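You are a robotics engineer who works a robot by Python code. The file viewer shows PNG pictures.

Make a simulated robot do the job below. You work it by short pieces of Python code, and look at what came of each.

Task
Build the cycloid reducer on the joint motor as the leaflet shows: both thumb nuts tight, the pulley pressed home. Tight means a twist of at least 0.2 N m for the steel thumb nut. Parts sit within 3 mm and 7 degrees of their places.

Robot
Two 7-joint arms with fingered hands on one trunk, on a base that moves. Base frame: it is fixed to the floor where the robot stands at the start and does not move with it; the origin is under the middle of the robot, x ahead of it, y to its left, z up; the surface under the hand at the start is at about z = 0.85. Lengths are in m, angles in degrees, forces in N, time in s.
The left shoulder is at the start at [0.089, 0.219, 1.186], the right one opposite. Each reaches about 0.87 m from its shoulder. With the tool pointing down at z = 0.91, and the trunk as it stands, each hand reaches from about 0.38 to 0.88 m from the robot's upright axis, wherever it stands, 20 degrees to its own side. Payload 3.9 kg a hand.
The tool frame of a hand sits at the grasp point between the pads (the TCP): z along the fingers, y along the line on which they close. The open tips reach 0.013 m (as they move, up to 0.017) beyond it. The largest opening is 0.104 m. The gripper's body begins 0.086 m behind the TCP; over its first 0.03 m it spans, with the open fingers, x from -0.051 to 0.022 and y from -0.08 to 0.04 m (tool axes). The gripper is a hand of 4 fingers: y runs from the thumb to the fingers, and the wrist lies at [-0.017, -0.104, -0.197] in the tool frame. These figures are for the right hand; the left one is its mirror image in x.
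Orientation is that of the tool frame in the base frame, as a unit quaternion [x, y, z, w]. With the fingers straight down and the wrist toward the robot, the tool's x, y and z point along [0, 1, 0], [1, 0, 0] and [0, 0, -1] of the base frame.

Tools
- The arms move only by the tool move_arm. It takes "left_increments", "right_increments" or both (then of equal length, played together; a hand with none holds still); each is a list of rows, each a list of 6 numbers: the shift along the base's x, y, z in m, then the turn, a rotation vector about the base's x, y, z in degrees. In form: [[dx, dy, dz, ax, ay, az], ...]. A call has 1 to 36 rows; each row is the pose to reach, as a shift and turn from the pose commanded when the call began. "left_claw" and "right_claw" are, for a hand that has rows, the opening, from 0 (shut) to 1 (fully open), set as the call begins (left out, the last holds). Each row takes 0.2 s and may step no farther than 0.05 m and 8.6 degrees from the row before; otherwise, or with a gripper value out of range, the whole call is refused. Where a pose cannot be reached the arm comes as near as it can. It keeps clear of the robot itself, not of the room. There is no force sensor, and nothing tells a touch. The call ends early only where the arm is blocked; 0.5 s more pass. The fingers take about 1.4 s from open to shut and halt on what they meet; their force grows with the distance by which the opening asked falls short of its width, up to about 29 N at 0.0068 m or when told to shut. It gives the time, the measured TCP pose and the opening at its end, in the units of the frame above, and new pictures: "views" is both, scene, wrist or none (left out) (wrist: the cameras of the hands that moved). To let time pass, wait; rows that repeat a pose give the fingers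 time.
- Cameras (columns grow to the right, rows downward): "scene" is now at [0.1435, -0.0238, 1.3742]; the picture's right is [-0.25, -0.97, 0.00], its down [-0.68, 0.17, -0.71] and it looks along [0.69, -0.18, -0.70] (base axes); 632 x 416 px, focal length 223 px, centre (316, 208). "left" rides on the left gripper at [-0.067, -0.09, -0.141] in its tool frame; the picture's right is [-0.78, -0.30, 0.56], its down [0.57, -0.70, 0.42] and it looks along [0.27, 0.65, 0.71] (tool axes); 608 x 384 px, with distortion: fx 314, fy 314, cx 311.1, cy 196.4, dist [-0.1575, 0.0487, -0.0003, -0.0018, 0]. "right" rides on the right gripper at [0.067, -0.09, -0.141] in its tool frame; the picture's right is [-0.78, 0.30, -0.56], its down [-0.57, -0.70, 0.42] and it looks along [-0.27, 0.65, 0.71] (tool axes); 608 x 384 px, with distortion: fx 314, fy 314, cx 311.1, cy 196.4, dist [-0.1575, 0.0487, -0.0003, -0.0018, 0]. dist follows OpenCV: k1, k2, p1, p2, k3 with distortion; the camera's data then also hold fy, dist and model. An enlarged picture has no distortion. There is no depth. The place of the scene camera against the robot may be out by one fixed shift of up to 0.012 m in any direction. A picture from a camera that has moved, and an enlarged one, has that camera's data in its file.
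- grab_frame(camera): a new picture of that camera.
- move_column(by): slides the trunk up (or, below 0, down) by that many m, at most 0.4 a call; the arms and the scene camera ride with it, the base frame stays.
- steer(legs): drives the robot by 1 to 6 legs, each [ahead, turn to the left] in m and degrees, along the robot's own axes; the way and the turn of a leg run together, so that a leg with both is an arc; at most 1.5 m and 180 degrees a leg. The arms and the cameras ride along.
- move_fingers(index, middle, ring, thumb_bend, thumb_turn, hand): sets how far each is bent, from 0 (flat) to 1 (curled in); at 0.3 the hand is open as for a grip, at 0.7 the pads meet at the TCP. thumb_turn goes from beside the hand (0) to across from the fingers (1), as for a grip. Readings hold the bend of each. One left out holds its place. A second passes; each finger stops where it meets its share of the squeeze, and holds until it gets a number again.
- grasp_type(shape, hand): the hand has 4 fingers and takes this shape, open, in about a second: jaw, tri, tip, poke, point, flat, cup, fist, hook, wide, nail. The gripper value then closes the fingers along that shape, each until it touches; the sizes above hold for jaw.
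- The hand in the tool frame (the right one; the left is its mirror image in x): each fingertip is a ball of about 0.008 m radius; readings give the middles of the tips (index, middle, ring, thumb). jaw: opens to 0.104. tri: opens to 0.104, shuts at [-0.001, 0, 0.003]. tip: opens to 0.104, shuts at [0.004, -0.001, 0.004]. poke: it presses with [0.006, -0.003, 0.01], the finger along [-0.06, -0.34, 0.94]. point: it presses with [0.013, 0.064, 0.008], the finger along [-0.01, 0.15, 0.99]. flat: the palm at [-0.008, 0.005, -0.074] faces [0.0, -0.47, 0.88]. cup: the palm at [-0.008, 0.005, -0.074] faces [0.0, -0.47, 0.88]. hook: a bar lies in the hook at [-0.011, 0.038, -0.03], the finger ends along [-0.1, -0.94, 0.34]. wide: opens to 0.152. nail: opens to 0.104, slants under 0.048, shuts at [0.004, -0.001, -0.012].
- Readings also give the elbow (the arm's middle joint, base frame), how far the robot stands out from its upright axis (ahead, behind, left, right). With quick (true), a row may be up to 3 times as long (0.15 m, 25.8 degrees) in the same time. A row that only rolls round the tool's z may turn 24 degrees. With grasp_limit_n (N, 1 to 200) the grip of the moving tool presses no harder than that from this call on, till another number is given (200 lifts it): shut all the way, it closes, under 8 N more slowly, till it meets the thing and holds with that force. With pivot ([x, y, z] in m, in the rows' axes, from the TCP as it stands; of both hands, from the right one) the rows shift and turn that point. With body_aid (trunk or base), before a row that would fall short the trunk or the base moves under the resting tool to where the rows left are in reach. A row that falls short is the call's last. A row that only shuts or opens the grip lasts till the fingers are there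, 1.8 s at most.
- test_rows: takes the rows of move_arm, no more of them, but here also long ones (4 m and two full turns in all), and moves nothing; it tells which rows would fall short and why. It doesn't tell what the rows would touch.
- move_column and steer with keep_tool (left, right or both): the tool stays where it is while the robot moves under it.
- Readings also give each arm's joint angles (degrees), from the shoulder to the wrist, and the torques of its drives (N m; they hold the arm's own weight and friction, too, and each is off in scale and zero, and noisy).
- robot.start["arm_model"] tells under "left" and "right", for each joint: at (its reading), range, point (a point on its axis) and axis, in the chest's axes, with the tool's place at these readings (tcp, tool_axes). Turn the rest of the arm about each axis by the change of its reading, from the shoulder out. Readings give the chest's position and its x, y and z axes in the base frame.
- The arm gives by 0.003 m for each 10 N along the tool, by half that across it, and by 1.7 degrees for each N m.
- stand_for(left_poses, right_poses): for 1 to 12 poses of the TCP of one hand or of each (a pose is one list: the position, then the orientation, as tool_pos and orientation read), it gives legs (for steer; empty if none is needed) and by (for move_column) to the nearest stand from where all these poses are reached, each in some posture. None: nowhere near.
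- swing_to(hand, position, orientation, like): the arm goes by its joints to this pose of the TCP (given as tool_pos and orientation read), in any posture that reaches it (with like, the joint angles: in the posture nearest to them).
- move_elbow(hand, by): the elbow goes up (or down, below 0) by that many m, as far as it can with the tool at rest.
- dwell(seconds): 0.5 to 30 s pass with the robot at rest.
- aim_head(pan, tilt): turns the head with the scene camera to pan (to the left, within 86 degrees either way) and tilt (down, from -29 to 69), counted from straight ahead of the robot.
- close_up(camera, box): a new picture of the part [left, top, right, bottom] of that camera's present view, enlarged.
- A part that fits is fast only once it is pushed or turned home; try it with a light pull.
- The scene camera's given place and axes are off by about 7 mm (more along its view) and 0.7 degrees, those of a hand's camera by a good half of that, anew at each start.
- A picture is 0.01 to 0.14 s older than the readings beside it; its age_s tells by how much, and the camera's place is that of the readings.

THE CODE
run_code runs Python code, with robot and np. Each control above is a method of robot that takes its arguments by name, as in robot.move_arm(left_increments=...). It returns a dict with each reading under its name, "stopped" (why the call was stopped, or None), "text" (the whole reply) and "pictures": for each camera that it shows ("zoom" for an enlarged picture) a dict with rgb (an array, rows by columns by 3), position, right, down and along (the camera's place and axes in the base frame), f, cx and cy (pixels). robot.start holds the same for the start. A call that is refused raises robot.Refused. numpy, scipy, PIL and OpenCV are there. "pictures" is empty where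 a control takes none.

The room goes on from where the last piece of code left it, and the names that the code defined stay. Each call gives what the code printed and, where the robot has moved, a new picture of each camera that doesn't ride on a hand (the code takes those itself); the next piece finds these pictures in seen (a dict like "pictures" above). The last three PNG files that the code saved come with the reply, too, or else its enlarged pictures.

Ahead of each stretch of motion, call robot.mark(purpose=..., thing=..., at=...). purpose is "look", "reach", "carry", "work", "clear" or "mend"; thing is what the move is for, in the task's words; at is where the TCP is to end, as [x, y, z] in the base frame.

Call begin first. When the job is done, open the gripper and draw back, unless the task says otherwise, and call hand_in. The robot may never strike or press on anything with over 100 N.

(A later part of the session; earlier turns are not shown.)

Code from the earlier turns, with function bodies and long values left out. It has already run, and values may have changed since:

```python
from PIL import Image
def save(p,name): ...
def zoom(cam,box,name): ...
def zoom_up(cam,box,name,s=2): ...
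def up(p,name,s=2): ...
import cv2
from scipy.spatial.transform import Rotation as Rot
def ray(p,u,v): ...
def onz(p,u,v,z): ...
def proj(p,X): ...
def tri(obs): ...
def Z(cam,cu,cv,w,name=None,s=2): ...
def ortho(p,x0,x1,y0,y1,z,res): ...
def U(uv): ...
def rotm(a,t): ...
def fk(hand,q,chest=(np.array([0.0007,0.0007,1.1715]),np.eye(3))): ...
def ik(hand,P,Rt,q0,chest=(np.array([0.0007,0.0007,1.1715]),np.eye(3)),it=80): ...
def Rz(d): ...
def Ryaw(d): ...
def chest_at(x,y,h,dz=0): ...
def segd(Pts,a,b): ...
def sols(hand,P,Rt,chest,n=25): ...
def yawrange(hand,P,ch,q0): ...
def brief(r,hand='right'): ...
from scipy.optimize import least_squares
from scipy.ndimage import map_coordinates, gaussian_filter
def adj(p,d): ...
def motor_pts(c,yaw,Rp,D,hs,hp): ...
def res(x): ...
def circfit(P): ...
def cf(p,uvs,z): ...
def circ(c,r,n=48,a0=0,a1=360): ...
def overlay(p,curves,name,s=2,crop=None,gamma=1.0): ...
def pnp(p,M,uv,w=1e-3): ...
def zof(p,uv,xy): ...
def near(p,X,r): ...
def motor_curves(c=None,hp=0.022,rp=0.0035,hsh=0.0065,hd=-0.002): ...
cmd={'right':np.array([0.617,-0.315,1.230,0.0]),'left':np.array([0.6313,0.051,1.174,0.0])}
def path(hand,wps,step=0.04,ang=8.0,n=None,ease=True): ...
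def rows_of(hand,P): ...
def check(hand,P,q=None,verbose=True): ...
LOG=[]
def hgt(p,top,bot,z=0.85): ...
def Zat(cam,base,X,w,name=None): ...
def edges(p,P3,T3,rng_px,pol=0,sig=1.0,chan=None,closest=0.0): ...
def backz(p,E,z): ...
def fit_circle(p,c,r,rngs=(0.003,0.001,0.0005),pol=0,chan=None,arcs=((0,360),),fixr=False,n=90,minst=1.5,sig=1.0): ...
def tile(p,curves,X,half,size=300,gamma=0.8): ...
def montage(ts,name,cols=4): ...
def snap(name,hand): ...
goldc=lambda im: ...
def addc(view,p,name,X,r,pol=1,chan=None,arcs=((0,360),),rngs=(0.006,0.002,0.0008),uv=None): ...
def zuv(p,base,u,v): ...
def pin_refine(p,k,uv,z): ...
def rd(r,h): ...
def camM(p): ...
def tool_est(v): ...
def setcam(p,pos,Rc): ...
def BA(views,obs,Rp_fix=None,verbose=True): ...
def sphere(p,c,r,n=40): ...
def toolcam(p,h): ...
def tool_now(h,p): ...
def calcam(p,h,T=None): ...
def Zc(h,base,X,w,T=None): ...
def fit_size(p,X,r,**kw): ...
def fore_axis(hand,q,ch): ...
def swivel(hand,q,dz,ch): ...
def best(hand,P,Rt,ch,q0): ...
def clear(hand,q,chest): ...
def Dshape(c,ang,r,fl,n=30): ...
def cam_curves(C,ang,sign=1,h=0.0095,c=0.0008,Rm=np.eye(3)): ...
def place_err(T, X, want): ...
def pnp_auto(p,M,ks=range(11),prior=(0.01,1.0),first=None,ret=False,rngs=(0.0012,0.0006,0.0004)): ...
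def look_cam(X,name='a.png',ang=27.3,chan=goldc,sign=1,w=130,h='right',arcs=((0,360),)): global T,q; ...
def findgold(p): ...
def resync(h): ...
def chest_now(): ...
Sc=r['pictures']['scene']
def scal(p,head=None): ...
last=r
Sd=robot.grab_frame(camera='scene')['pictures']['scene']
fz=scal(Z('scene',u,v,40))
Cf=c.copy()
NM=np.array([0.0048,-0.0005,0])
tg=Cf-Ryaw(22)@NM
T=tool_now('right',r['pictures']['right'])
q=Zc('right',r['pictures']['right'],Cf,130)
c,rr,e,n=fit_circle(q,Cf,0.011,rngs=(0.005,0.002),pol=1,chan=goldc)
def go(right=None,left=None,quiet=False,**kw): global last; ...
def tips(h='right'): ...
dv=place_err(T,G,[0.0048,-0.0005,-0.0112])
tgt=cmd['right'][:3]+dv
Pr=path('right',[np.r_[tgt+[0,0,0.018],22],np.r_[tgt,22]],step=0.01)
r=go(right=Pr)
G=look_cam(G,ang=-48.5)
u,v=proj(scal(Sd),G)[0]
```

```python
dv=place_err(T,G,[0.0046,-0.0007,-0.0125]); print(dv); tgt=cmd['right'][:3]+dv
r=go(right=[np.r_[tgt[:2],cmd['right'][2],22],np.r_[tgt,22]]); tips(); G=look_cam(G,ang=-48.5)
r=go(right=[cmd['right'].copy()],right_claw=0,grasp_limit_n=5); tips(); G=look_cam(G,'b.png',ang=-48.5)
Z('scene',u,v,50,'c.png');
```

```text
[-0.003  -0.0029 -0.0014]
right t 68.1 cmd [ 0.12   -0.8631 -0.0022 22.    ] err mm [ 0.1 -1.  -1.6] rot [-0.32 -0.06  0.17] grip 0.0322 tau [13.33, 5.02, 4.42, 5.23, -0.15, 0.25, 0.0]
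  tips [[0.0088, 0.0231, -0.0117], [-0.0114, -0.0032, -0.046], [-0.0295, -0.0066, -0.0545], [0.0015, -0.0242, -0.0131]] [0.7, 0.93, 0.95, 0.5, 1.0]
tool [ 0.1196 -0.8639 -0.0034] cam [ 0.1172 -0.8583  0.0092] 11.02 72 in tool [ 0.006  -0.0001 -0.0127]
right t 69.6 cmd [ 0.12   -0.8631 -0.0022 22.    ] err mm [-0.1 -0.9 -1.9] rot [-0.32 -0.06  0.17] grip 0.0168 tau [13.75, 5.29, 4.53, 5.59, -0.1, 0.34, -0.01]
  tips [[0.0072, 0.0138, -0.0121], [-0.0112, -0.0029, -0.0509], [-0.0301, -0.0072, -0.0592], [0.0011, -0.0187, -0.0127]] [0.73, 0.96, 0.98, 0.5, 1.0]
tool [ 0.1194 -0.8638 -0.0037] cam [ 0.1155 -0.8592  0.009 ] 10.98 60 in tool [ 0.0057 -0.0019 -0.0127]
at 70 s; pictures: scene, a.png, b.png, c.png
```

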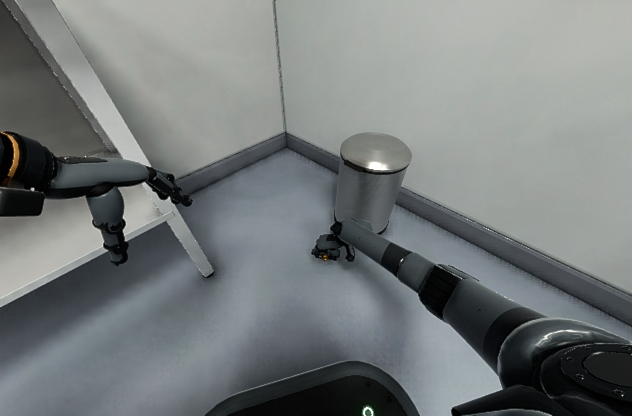

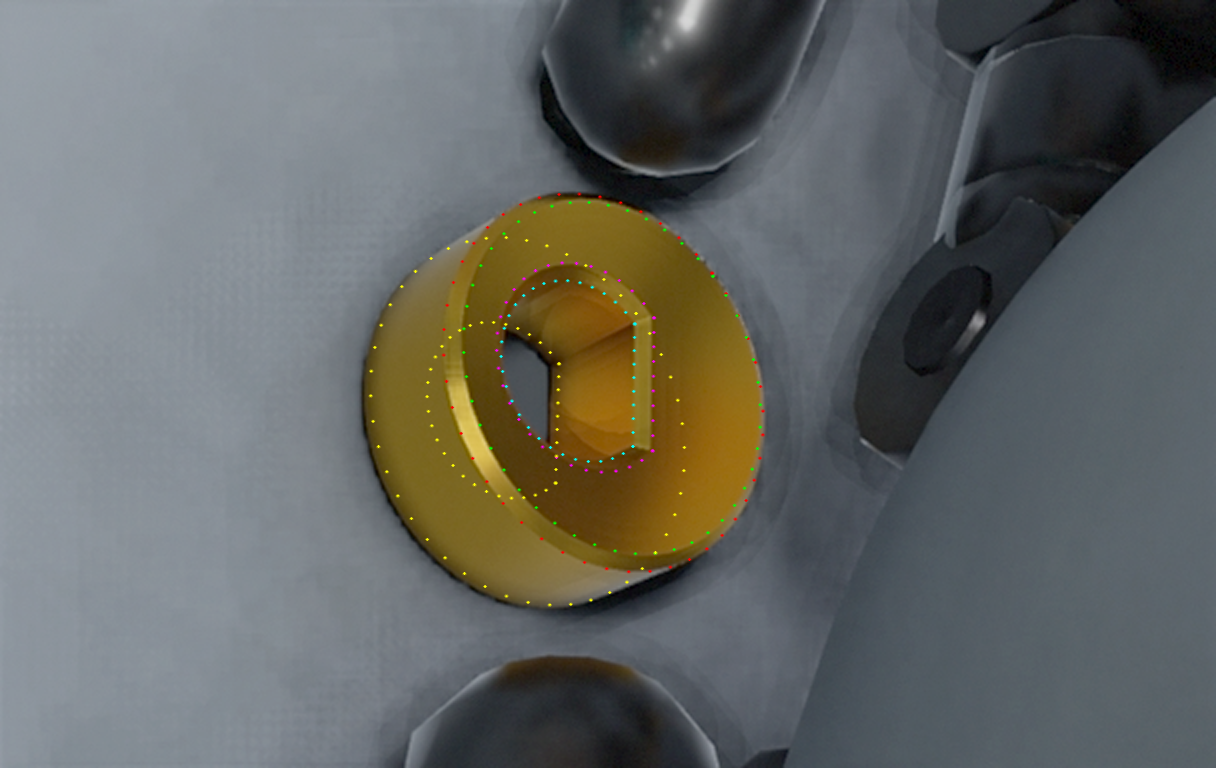

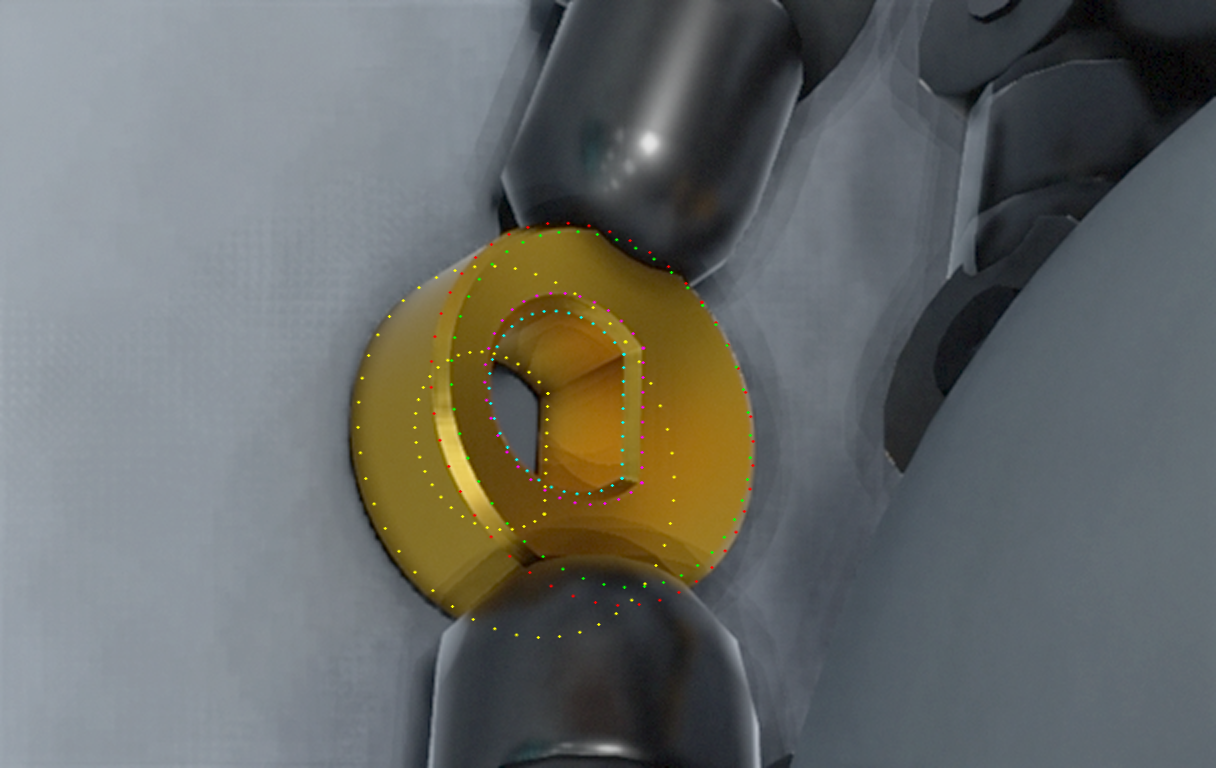

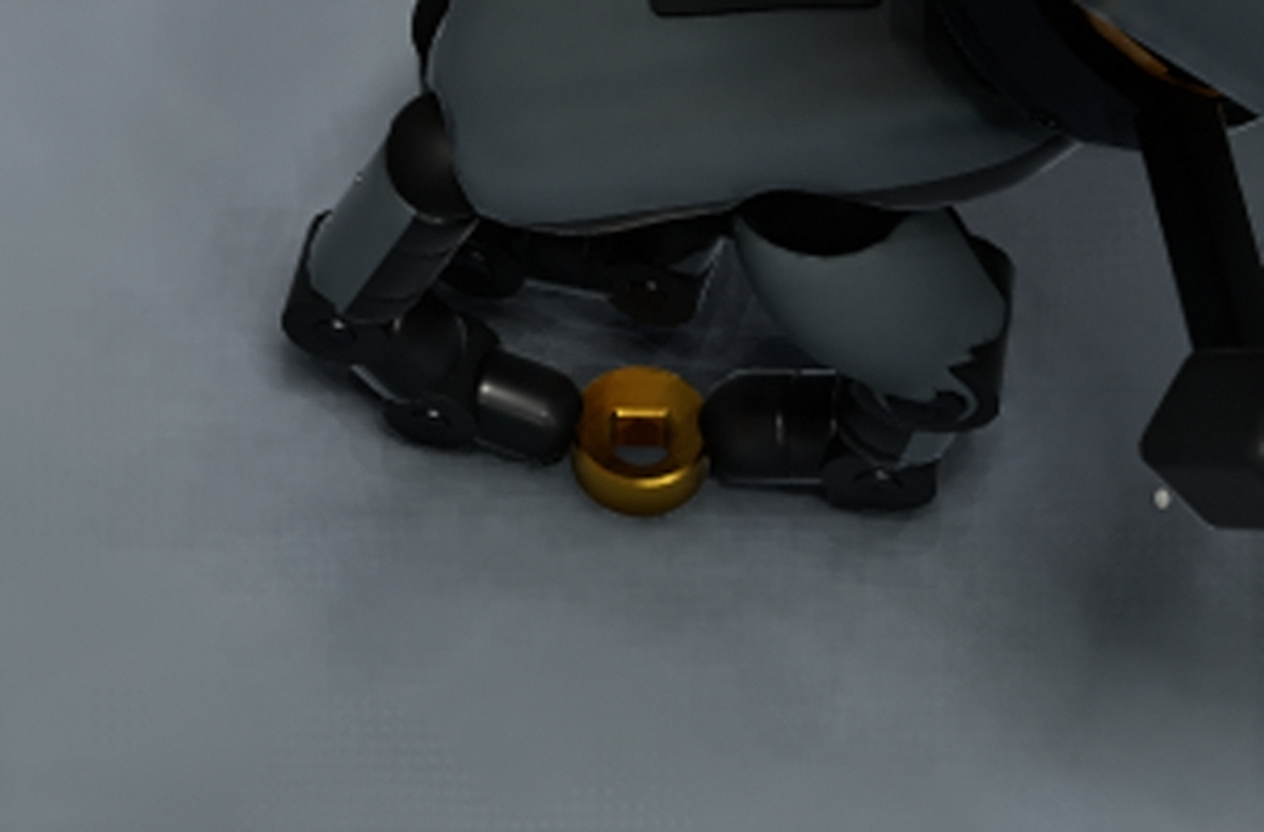

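```python
r=go(right=[cmd['right']+[0,0,-0.0018,0]]*2); tips(); G=look_cam(G,'a.png',ang=-48.5)
c0=cmd['right'].copy()
r=go(right=[c0+[0,0,z,0] for z in (0.003,0.007,0.011)]); tips(); G=look_cam(G+[0,0,0.009],'b.png',ang=-48.5)
Z('scene',u,v,50,'c.png');
```

```text
right t 70.1 cmd [ 0.12   -0.8631 -0.004  22.    ] err mm [ 1.2 -0.1 -1.2] rot [-0.32 -0.06  0.17] grip 0.0167 tau [13.27, 3.93, 3.66, 5.39, -0.06, 0.54, -0.01]
  tips [[0.0072, 0.0138, -0.0121], [-0.0107, -0.0039, -0.0548], [-0.0302, -0.0068, -0.0617], [-0.0009, -0.0197, -0.0129]] [0.73, 0.99, 1.0, 0.5, 1.0]
tool [ 0.1202 -0.8634 -0.0043] cam [ 0.1161 -0.859   0.0089] 10.99 59 in tool [ 0.0056 -0.0022 -0.0132]
right t 71.0 cmd [ 0.12   -0.8631  0.007  22.    ] err mm [-0.9 -0.8 -2.4] rot [-0.41  0.    0.17] grip 0.0162 tau [13.56, 4.92, 4.89, 5.41, -0.15, 0.32, 0.03]
  tips [[0.0081, 0.0137, -0.0108], [-0.0107, -0.0039, -0.0548], [-0.0302, -0.0068, -0.0617], [-0.0009, -0.0197, -0.0129]] [0.73, 0.99, 1.0, 0.5, 1.0]
tool [ 0.1184 -0.8635  0.005 ] cam [ 0.1144 -0.859   0.0178] 11.0 59 in tool [ 0.0056 -0.0021 -0.0128]
at 71 s; pictures: scene, a.png, b.png, c.png
```

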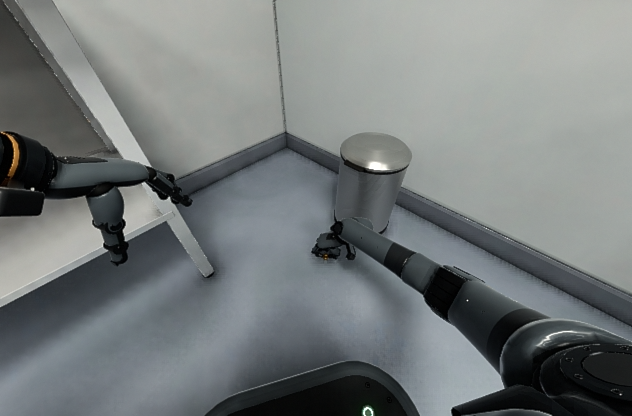

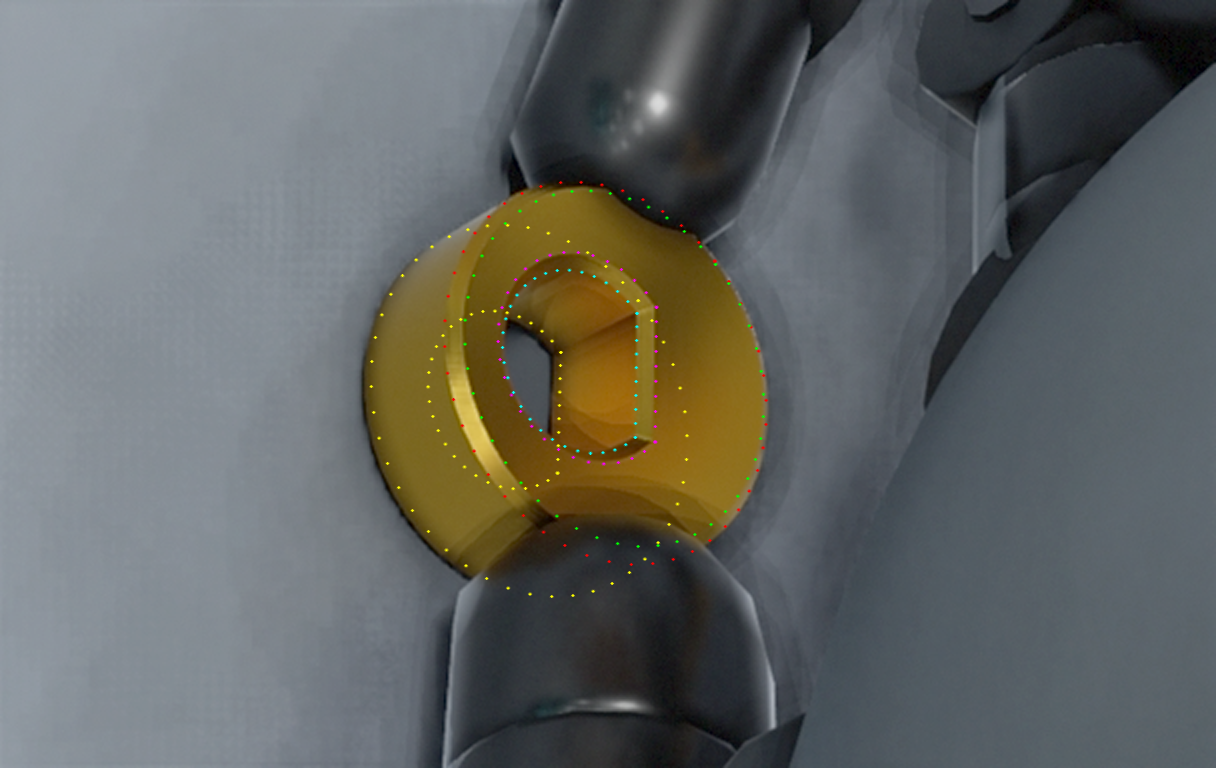

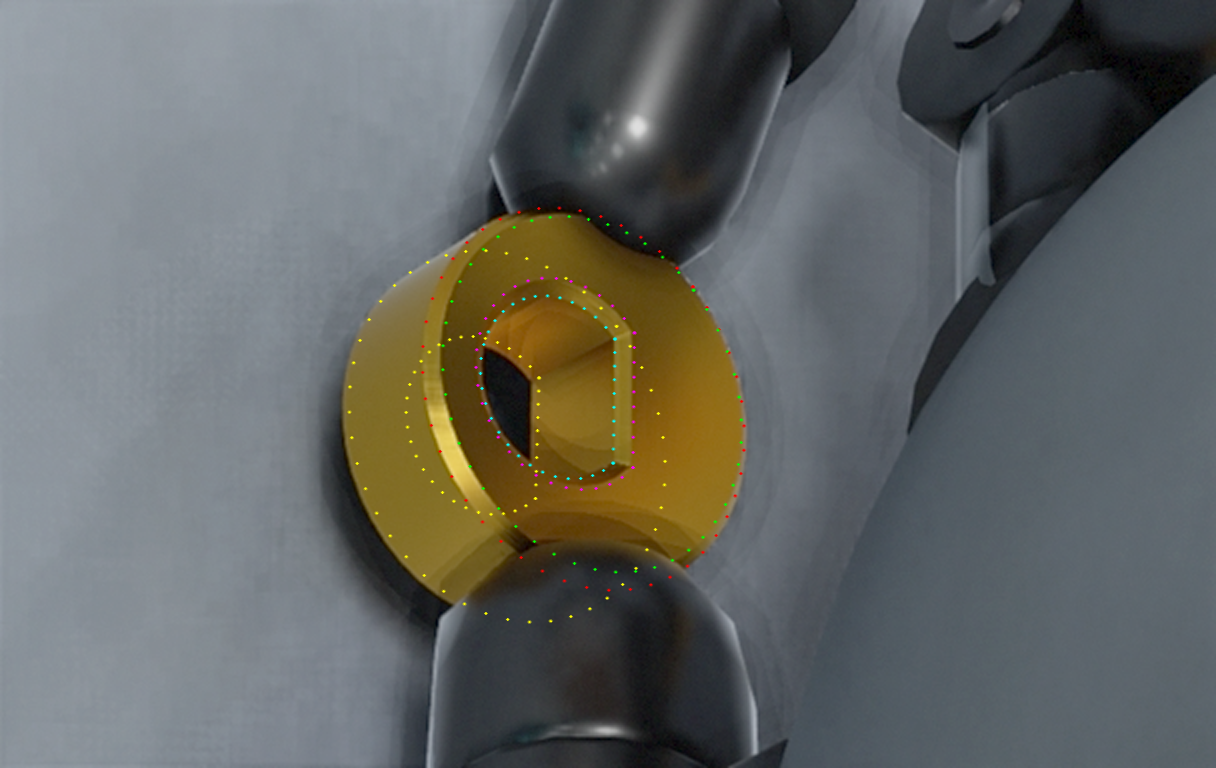

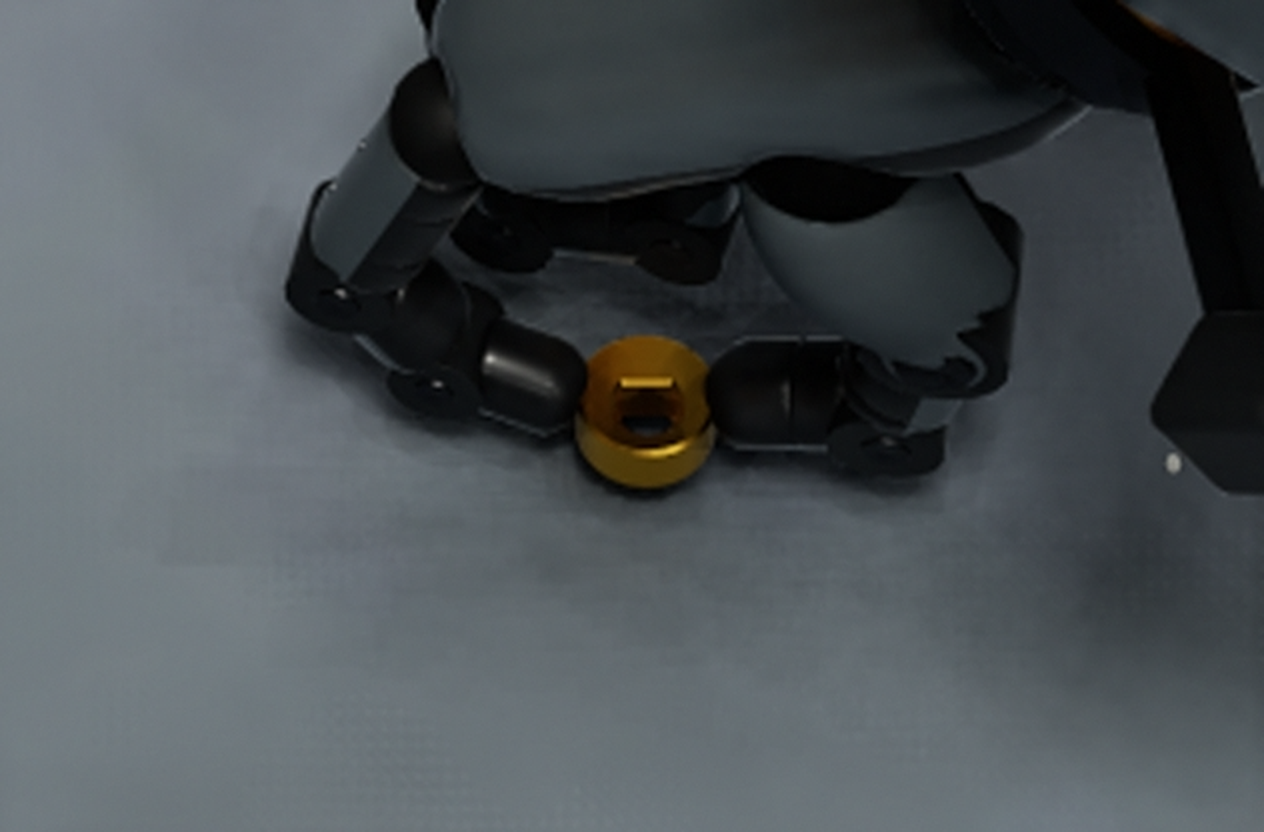

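```python
BOX=(292,262,110)
def inhand(name=None,h='right',box=None): 
    p=Z(h,*(box or BOX)); p=toolcam(p,h)
    return p
def flow(p1,p2,pts,half=22):
    out=[]
    g1=cv2.cvtColor(p1['rgb'],cv2.COLOR_RGB2GRAY); g2=cv2.cvtColor(p2['rgb'],cv2.COLOR_RGB2GRAY)
    a=np.array(pts,np.float32).reshape(-1,1,2); b,s_,e=cv2.calcOpticalFlowPyrLK(g1,g2,a,None,winSize=(2*half+1,2*half+1),maxLevel=2)
    return (b-a).reshape(-1,2)
pA=inhand()
r=robot.dwell(seconds=6); last=r; tips(); print(r['right_grip_width'])
pB=inhand(); G=look_cam(G,'a.png',ang=-48.5)
Image.fromarray(np.vstack([np.hstack([pA['rgb'],pB['rgb']]),np.hstack([np.clip(128+3*(pB['rgb'].astype(int)-pA['rgb']),0,255).astype(np.uint8),0*pA['rgb']])])).save('b.png')
```

```text
tips [[0.0081, 0.0137, -0.0108], [-0.0107, -0.0039, -0.0548], [-0.0298, -0.0051, -0.0633], [0.0008, -0.0191, -0.0141]] [0.73, 0.99, 1.0, 0.5, 1.0]
0.016
tool [ 0.1182 -0.8636  0.0048] cam [ 0.1137 -0.8586  0.0176] 10.98 58 in tool [ 0.0062 -0.0023 -0.0128]
at 77 s; pictures: scene, a.png, b.png
```

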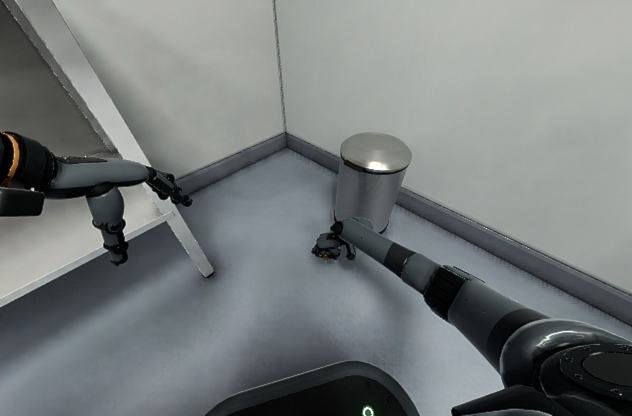

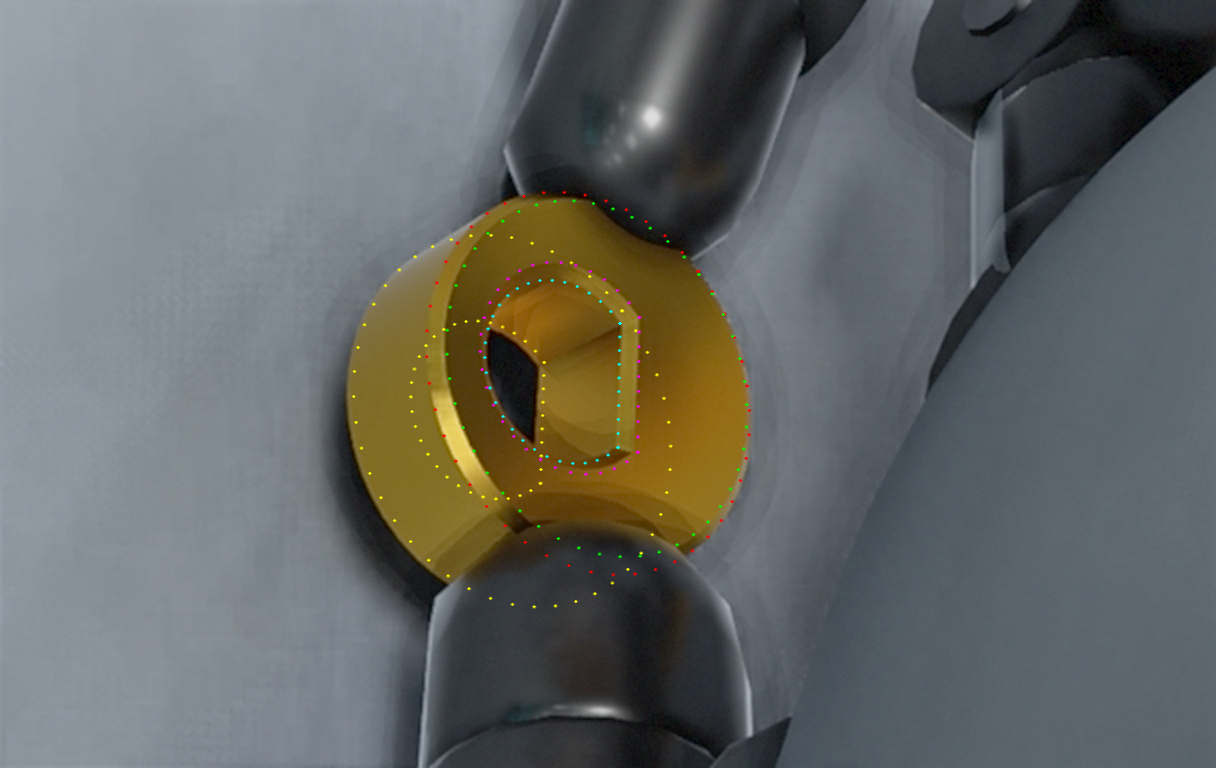

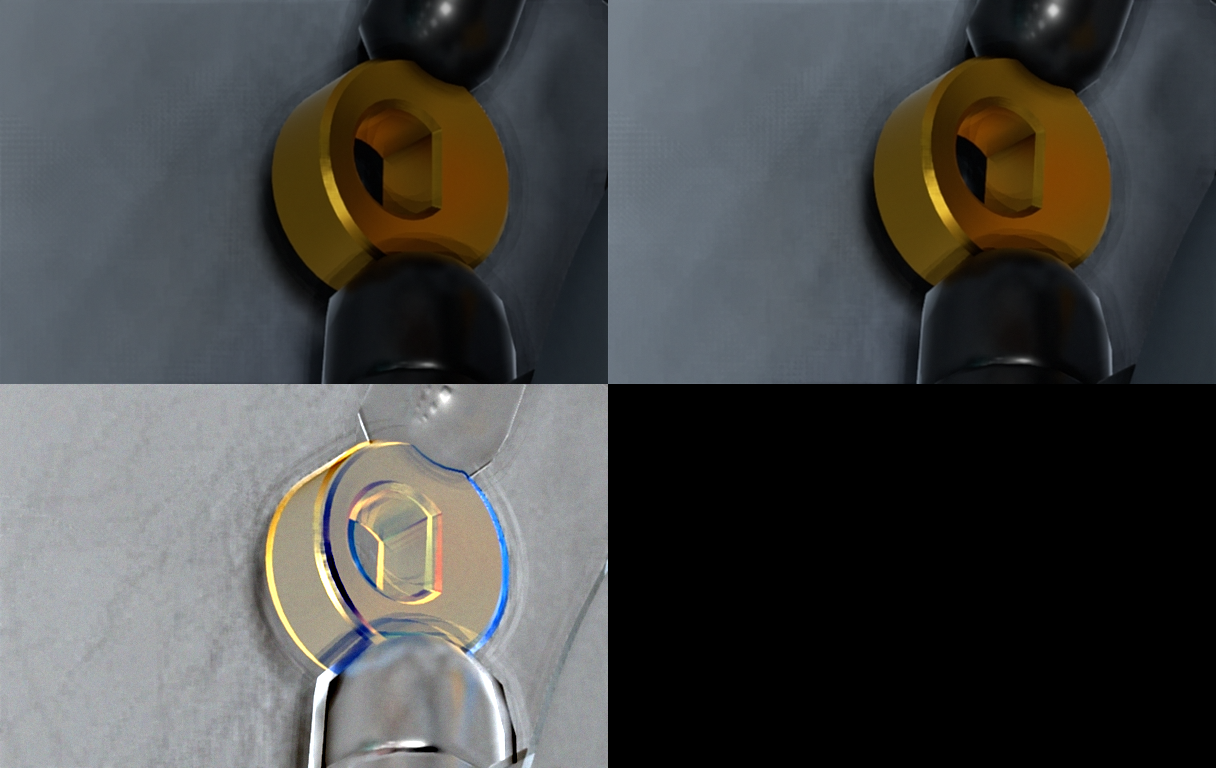

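```python
F=np.array([[0.0076,0.0138,-0.0116],[0.0004,-0.0192,-0.0132]])
overlay(pB,[(sphere(pB,F[0],0.0072),0),(sphere(pB,F[1],0.0082),1)],'a.png',gamma=0.6)
robot.mark(purpose='mend',thing='gold cam (centre the pinch)',at=[0.118,-0.861,-0.004])
c0=cmd['right'].copy()
r=go(right=[c0+[0,0,z,0] for z in (-0.005,-0.0095,-0.0105)])
sh=Ryaw(22)@[0.0024,0.0,0]
r=go(right=[cmd['right'].copy(),cmd['right']+np.r_[sh,0],cmd['right']+np.r_[sh,0]],right_claw=0.27); tips(); G=look_cam(G-[0,0,0.009],'b.png',ang=-48.5)
```

```text
right t 78.0 cmd [ 0.12   -0.8631 -0.0035 22.    ] err mm [-0.1  1.3 -0.5] rot [-0.32 -0.06  0.17] grip 0.0161 tau [12.57, 5.03, 3.92, 5.31, -0.26, 0.24, 0.04]
right t 79.9 cmd [ 0.1191 -0.8608 -0.0035 22.    ] err mm [-0.4  1.5 -2.4] rot [-0.32 -0.06  0.17] grip 0.0269 tau [13.18, 4.88, 4.47, 5.4, -0.21, 0.36, 0.02]
  tips [[0.0085, 0.0185, -0.0127], [-0.0109, -0.0047, -0.0489], [-0.03, -0.0071, -0.0562], [0.0009, -0.022, -0.0133]] [0.72, 0.95, 0.97, 0.5, 1.0]
tool [ 0.1189 -0.8589 -0.0046] cam [ 0.1153 -0.857   0.0093] 11.07 66 in tool [ 0.003  -0.0027 -0.014 ]
at 80 s; pictures: scene, a.png, b.png
```

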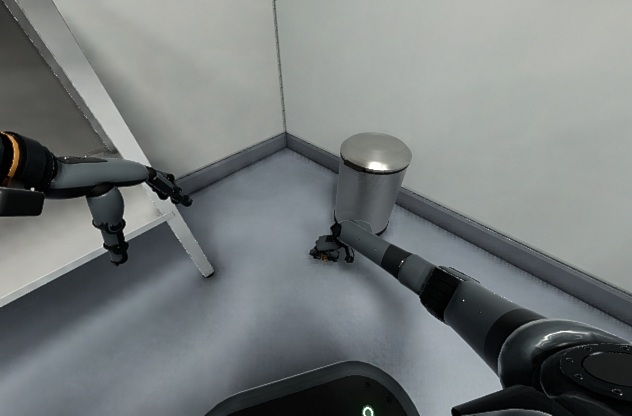

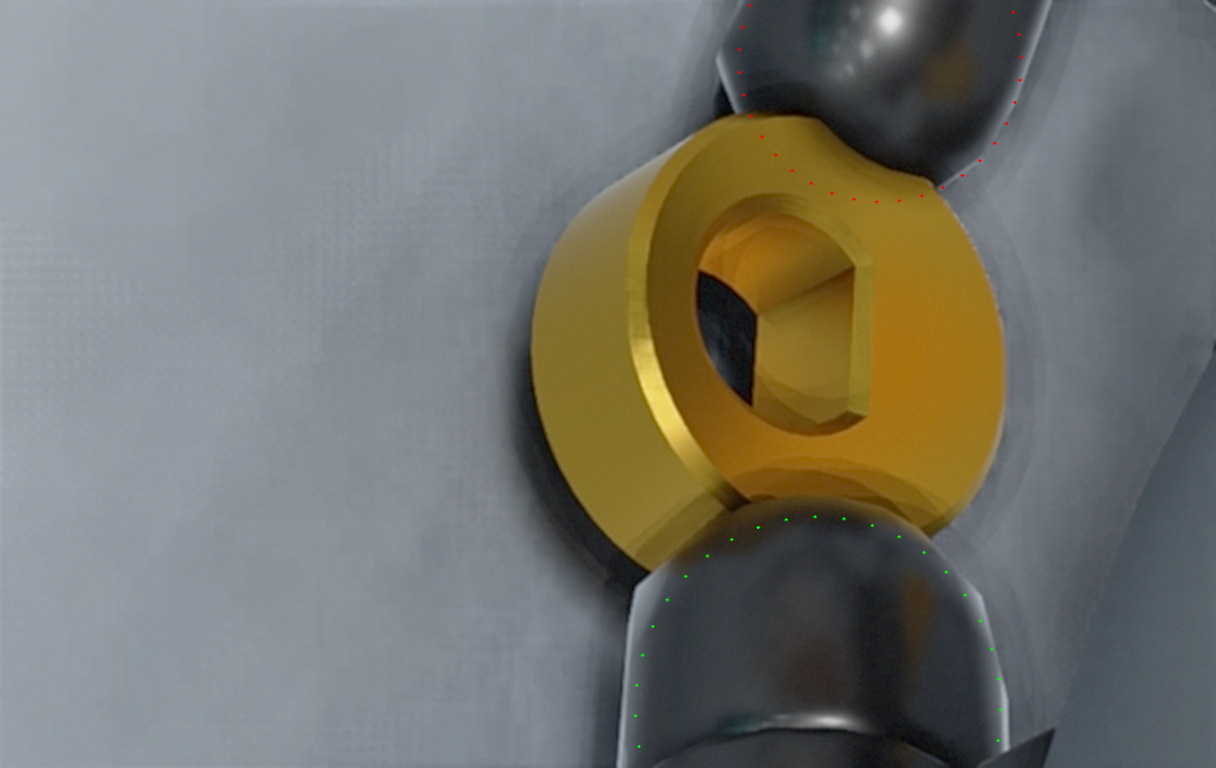

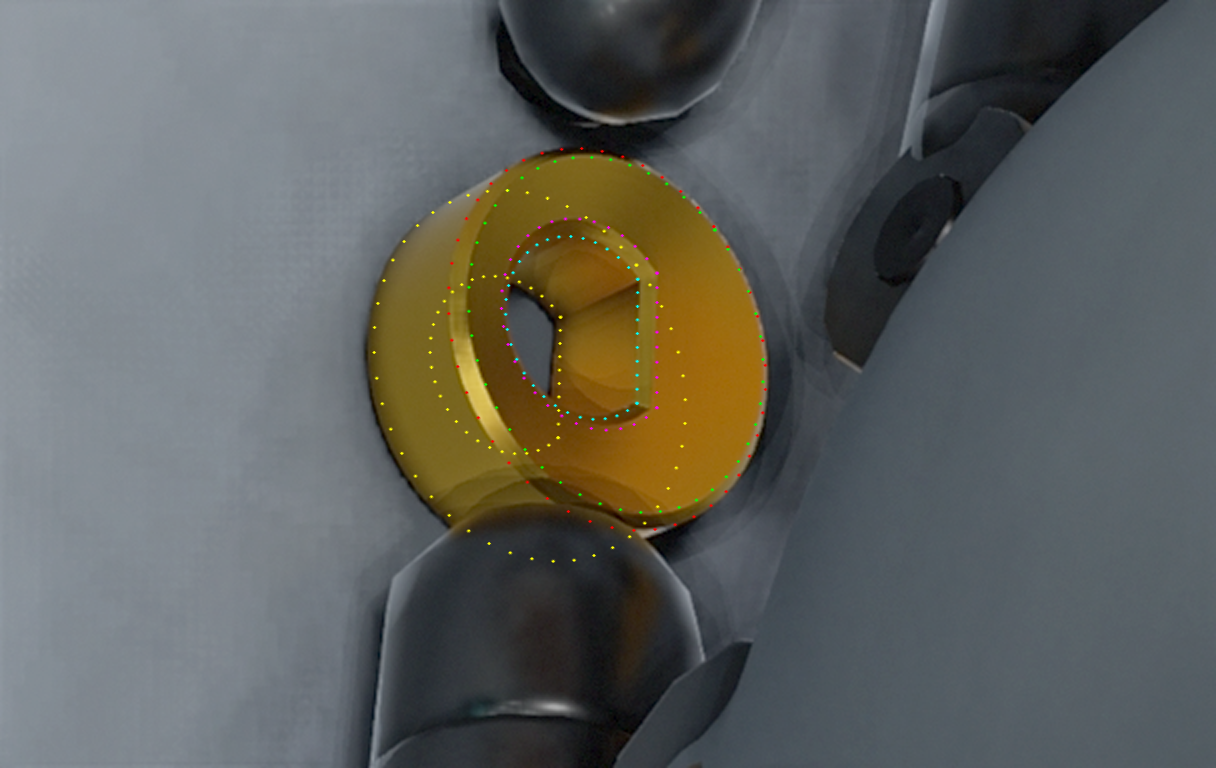

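```python
r=go(right=[cmd['right']-np.r_[Ryaw(22)@[0.0005,0,0],0]]*2,right_claw=0,grasp_limit_n=2)
r=go(right=[cmd['right'].copy()],right_claw=0); tips(); G=look_cam(G,'a.png',ang=-48.5)
```

```text
right t 80.9 cmd [ 0.1193 -0.8613 -0.0035 22.    ] err mm [ 0.3  0.1 -2. ] rot [-0.32 -0.06  0.17] grip 0.0215 tau [12.5, 4.86, 4.21, 4.16, -0.37, 0.23, -0.03]
right t 81.3 cmd [ 0.1193 -0.8613 -0.0035 22.    ] err mm [-0.1 -0.1 -2.2] rot [-0.41  0.    0.17] grip 0.0209 tau [12.84, 5.35, 4.03, 4.57, -0.28, 0.19, 0.05]
  tips [[0.0092, 0.0159, -0.0122], [-0.0106, -0.003, -0.0488], [-0.0294, -0.006, -0.0581], [0.0014, -0.0192, -0.0132]] [0.73, 0.95, 0.97, 0.5, 1.0]
tool [ 0.1187 -0.8611 -0.0051] cam [ 0.1168 -0.8576  0.0085] 10.93 63 in tool [ 0.0038 -0.0004 -0.0137]
at 81 s; pictures: scene, a.png
```

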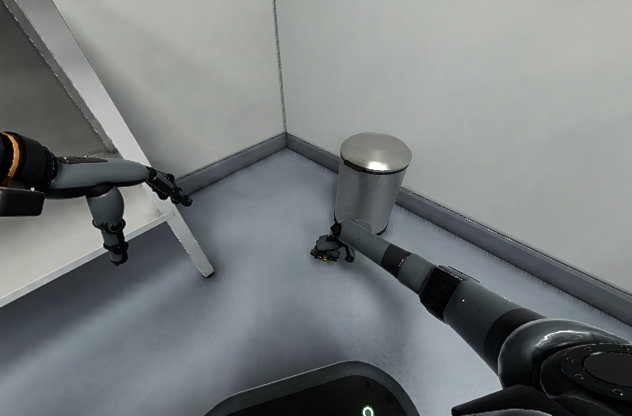

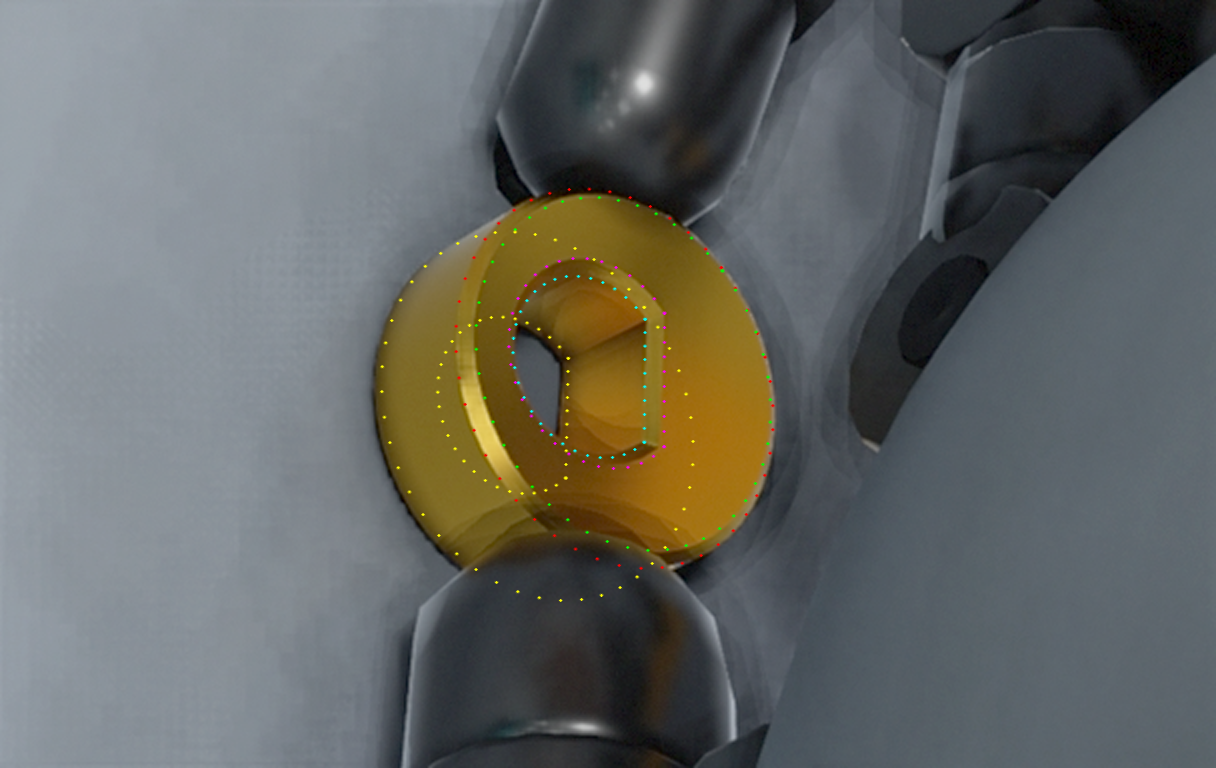

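```python
robot.mark(purpose='carry',thing='gold cam',at=[0.617,-0.303,0.95])
c0=cmd['right'].copy()
r=go(right=[c0+[0,0,z,0] for z in (0.002,0.005,0.009,0.013)]); tips(); G=look_cam(G+[0,0,0.011],'a.png',ang=-48.5)
pA=inhand()
r=robot.dwell(seconds=4); last=r; tips(); print(r['right_grip_width'])
pB=inhand(); G=look_cam(G,'a.png',ang=-48.5)
def diffim(pA,pB,name):
    a=pA['rgb'].astype(float); b=pB['rgb'].astype(float); b2=b*a.mean()/b.mean()
    Image.fromarray(np.hstack([pB['rgb'],np.clip(128+3*(b2-a),0,255).astype(np.uint8)])).save(name)
diffim(pA,pB,'b.png')
```

```text
right t 82.4 cmd [ 0.1193 -0.8613  0.0095 22.    ] err mm [-0.2  1.9 -3.6] rot [-0.41  0.    0.17] grip 0.0204 tau [13.62, 5.07, 5.1, 4.8, -0.13, 0.33, 0.0]
  tips [[0.0092, 0.0159, -0.0122], [-0.0109, -0.0043, -0.0488], [-0.0294, -0.006, -0.0581], [0.0014, -0.0188, -0.0131]] [0.73, 0.95, 0.98, 0.5, 1.0]
tool [ 0.1185 -0.8594  0.0062] cam [ 0.1191 -0.8565  0.0165] 10.75 55 in tool [ 0.0024  0.0016 -0.0104]
  tips [[0.0095, 0.0148, -0.012], [-0.0109, -0.0043, -0.0488], [-0.0294, -0.006, -0.0581], [0.0014, -0.0188, -0.0131]] [0.73, 0.95, 0.98, 0.5, 1.0]
0.0186
tool [ 0.1182 -0.8597  0.0065] cam [ 0.1193 -0.8573  0.0155] 10.91 55 in tool [ 0.0017  0.0018 -0.0089]
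at 86 s; pictures: scene, a.png, b.png
```

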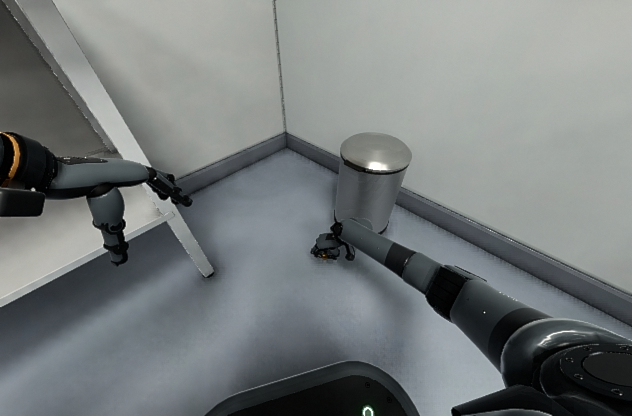

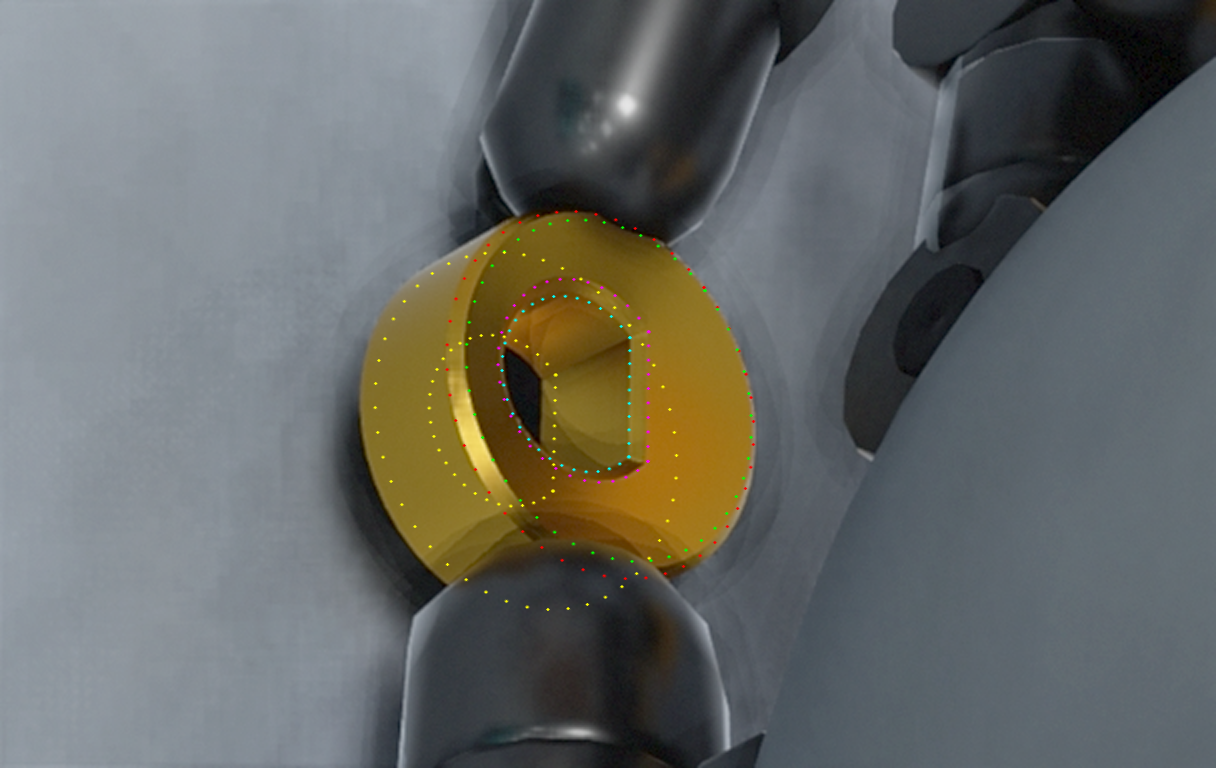

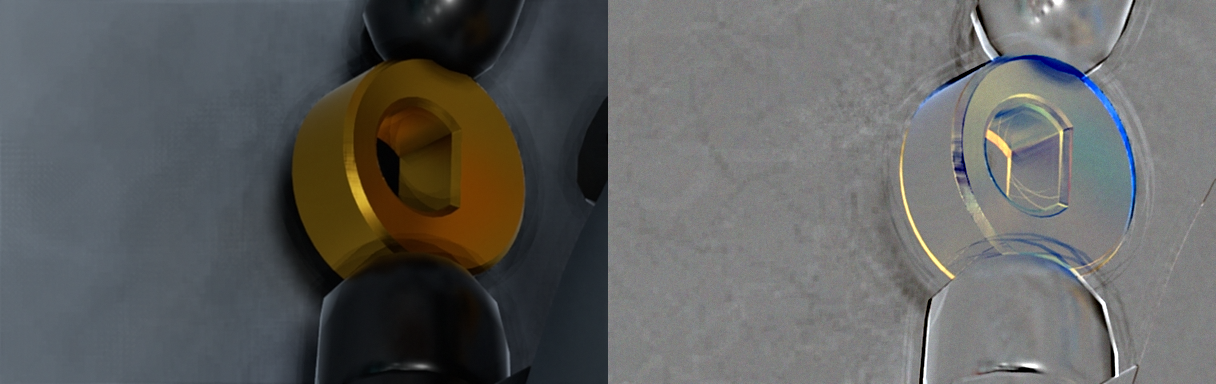

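```python
def imgrad(p,sig=0.9):
    im=p['rgb'].astype(np.float32)**0.7*5.3
    return [gaussian_filter(im[...,k],sig) for k in range(3)]
def search(ims,uv,n,rg,closest=0.7):
    s=np.arange(-rg,rg+1e-6,0.25); Gp=uv[:,None,:]+s[None,:,None]*n[:,None,:]
    g=np.sqrt(sum(np.gradient(map_coordinates(I,[Gp[...,1],Gp[...,0]],order=1,mode='nearest'),0.25,axis=1)**2 for I in ims)/3)
    g=gaussian_filter(g,(0,1.5))
    loc=np.zeros_like(g,bool); loc[:,1:-1]=(g[:,1:-1]>=g[:,:-2])&(g[:,1:-1]>=g[:,2:])
    k=np.argmax(np.sqrt(g)*loc*np.exp(-closest*(s/rg)**2),1); i=np.arange(len(k))
    return Gp[i,k],g[i,k]*loc[i,k]
def fit6(pics,model,C,Rm,rngs=(6,3,2,1.5),masks=None,free=(1,1,1,1,1,1),prior=(0.003,8.0),minst=1.5,ret=False):
    """model(view_dir_in_part_frame)->(points, tangents); pics in one frame"""
    C=np.array(C,float); Rm=np.array(Rm,float); IM=[imgrad(p) for p in pics]; free=np.array(free,float); C0,R0=C.copy(),Rm.copy()
    for rg in rngs:
        D=[]
        for j,p in enumerate(pics):
            P,Tn=model(Rm.T@(p['position']-C)); X=C+P@Rm.T; uv=proj(p,X); t=proj(p,X+1e-4*Tn@Rm.T)-uv; t/=np.linalg.norm(t,axis=1)[:,None]; n=np.c_[t[:,1],-t[:,0]]
            H,W=p['rgb'].shape[:2]; E,st=search(IM[j],uv,n,rg); ok=(st>minst)&(uv[:,0]>4)&(uv[:,0]<W-5)&(uv[:,1]>4)&(uv[:,1]<H-5)
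            if masks is not None and masks[j] is not None: ok&=masks[j][np.clip(uv[:,1].round().astype(int),0,H-1),np.clip(uv[:,0].round().astype(int),0,W-1)]>0
            D.append((p,P[ok],E[ok],n[ok]))
        def f(x):
            x=x*free; Cx=C+x[:3]*1e-3; Rx=Rot.from_rotvec(np.radians(x[3:])).as_matrix()@Rm
            return np.concatenate([((proj(p,Cx+P@Rx.T)-E)*n).sum(1) for p,P,E,n in D]+[0.5*(Cx-C0)/prior[0],0.5*np.degrees(Rot.from_matrix(Rx@R0.T).as_rotvec())/prior[1]])
        s=least_squares(f,np.zeros(6),loss='cauchy',f_scale=max(0.4,rg/5)); x=s.x*free
        C=C+x[:3]*1e-3; Rm=Rot.from_rotvec(np.radians(x[3:])).as_matrix()@Rm
    res=np.abs(s.fun[:-6]); info=(int((res<0.7).sum()),len(res))
    return (C,Rm,info,D) if ret else (C,Rm,info)
def arc(r,z,a0=0,a1=360,n=60,c=(0,0)):
    a=np.radians(np.arange(a0,a1,360/n)); return np.c_[c[0]+r*np.cos(a),c[1]+r*np.sin(a),z+0*a],np.c_[-np.sin(a),np.cos(a),0*a]
def seg(a,b,n=10):
    a=np.array(a,float); b=np.array(b,float); return np.linspace(a,b,n+2)[1:-1],np.tile((b-a)/np.linalg.norm(b-a),(n,1))
def cat(L): return np.vstack([l[0] for l in L]),np.vstack([l[1] for l in L])
def cam_model(sign=1,h=0.0095,c=0.0008,rh=0.0051,fl=0.0036):
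    """part frame: origin in the middle of the outer circle at the chamfer's lower edge, x = way the flat faces"""
    def m(v):
        az=np.degrees(np.arctan2(v[1],v[0])); hc=(-sign*0.002,0); L=[]
        L+=[arc(0.011,0,n=90),arc(0.011-c,c,az-80,az+80,90),arc(0.011,-(h-2*c),az-80,az+80,90)]
        for r_,f_,z_ in ((rh,fl,0),(rh+c,fl+c,c)):
            a0=np.degrees(np.arccos(f_/r_)); P,Tn=arc(r_,z_,a0+3,360-a0-3,50,hc); w=np.sqrt(r_**2-f_**2)
            P2,T2=seg([hc[0]+f_,-w,z_],[hc[0]+f_,w,z_],14); P=np.vstack([P,P2]); Tn=np.vstack([Tn,T2])
            nrm=np.c_[Tn[:,1],-Tn[:,0]]; facing=(nrm@v[:2])/np.linalg.norm(v[:2])
            keep=facing<0.5 if z_ else facing<2; L.append((P[keep],Tn[keep]))
        return cat(L)
    return m
def goldmask(p):
    hsv=cv2.cvtColor(p['rgb'],cv2.COLOR_RGB2HSV); m=((hsv[...,0]>=10)&(hsv[...,0]<=32)&(hsv[...,1]>140)&(hsv[...,2]>25)).astype(np.uint8)
    return cv2.dilate(m,np.ones((7,7),np.uint8))
def showfit(p,model,C,Rm,name,gamma=0.6):
    P,_=model(Rm.T@(p['position']-C)); return overlay(p,[C+P@Rm.T],name,gamma=gamma)
def tilt_of(Rm):  # for a pose in base axes
    return np.round(np.degrees([np.arctan2(Rm[0,2],Rm[2,2]),np.arctan2(Rm[1,2],Rm[2,2])]),1),round(float(np.degrees(np.arctan2(Rm[1,0],Rm[0,0]))),1)
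gm=cam_model(1)
Ct=np.array([0.004,-0.0005,-0.013]); Rt=Ryaw(22).T@Rz(-48.5)
for p in (pA,pB):
    Ct,Rt,info=fit6([p],gm,Ct,Rt,rngs=(10,6,3,2,1.5),masks=[goldmask(p)]); print(Ct,tilt_of(Ryaw(0)@Rt),info)
showfit(pB,gm,Ct,Rt,'a.png');
```

```text
[ 0.0046 -0.0017 -0.0149] (array([-0.8, -3.1]), -73.7) (113, 136)
[ 0.0053 -0.003  -0.0163] (array([ 2.4, -3. ]), -75.6) (92, 123)
at 86 s; pictures: a.png
```

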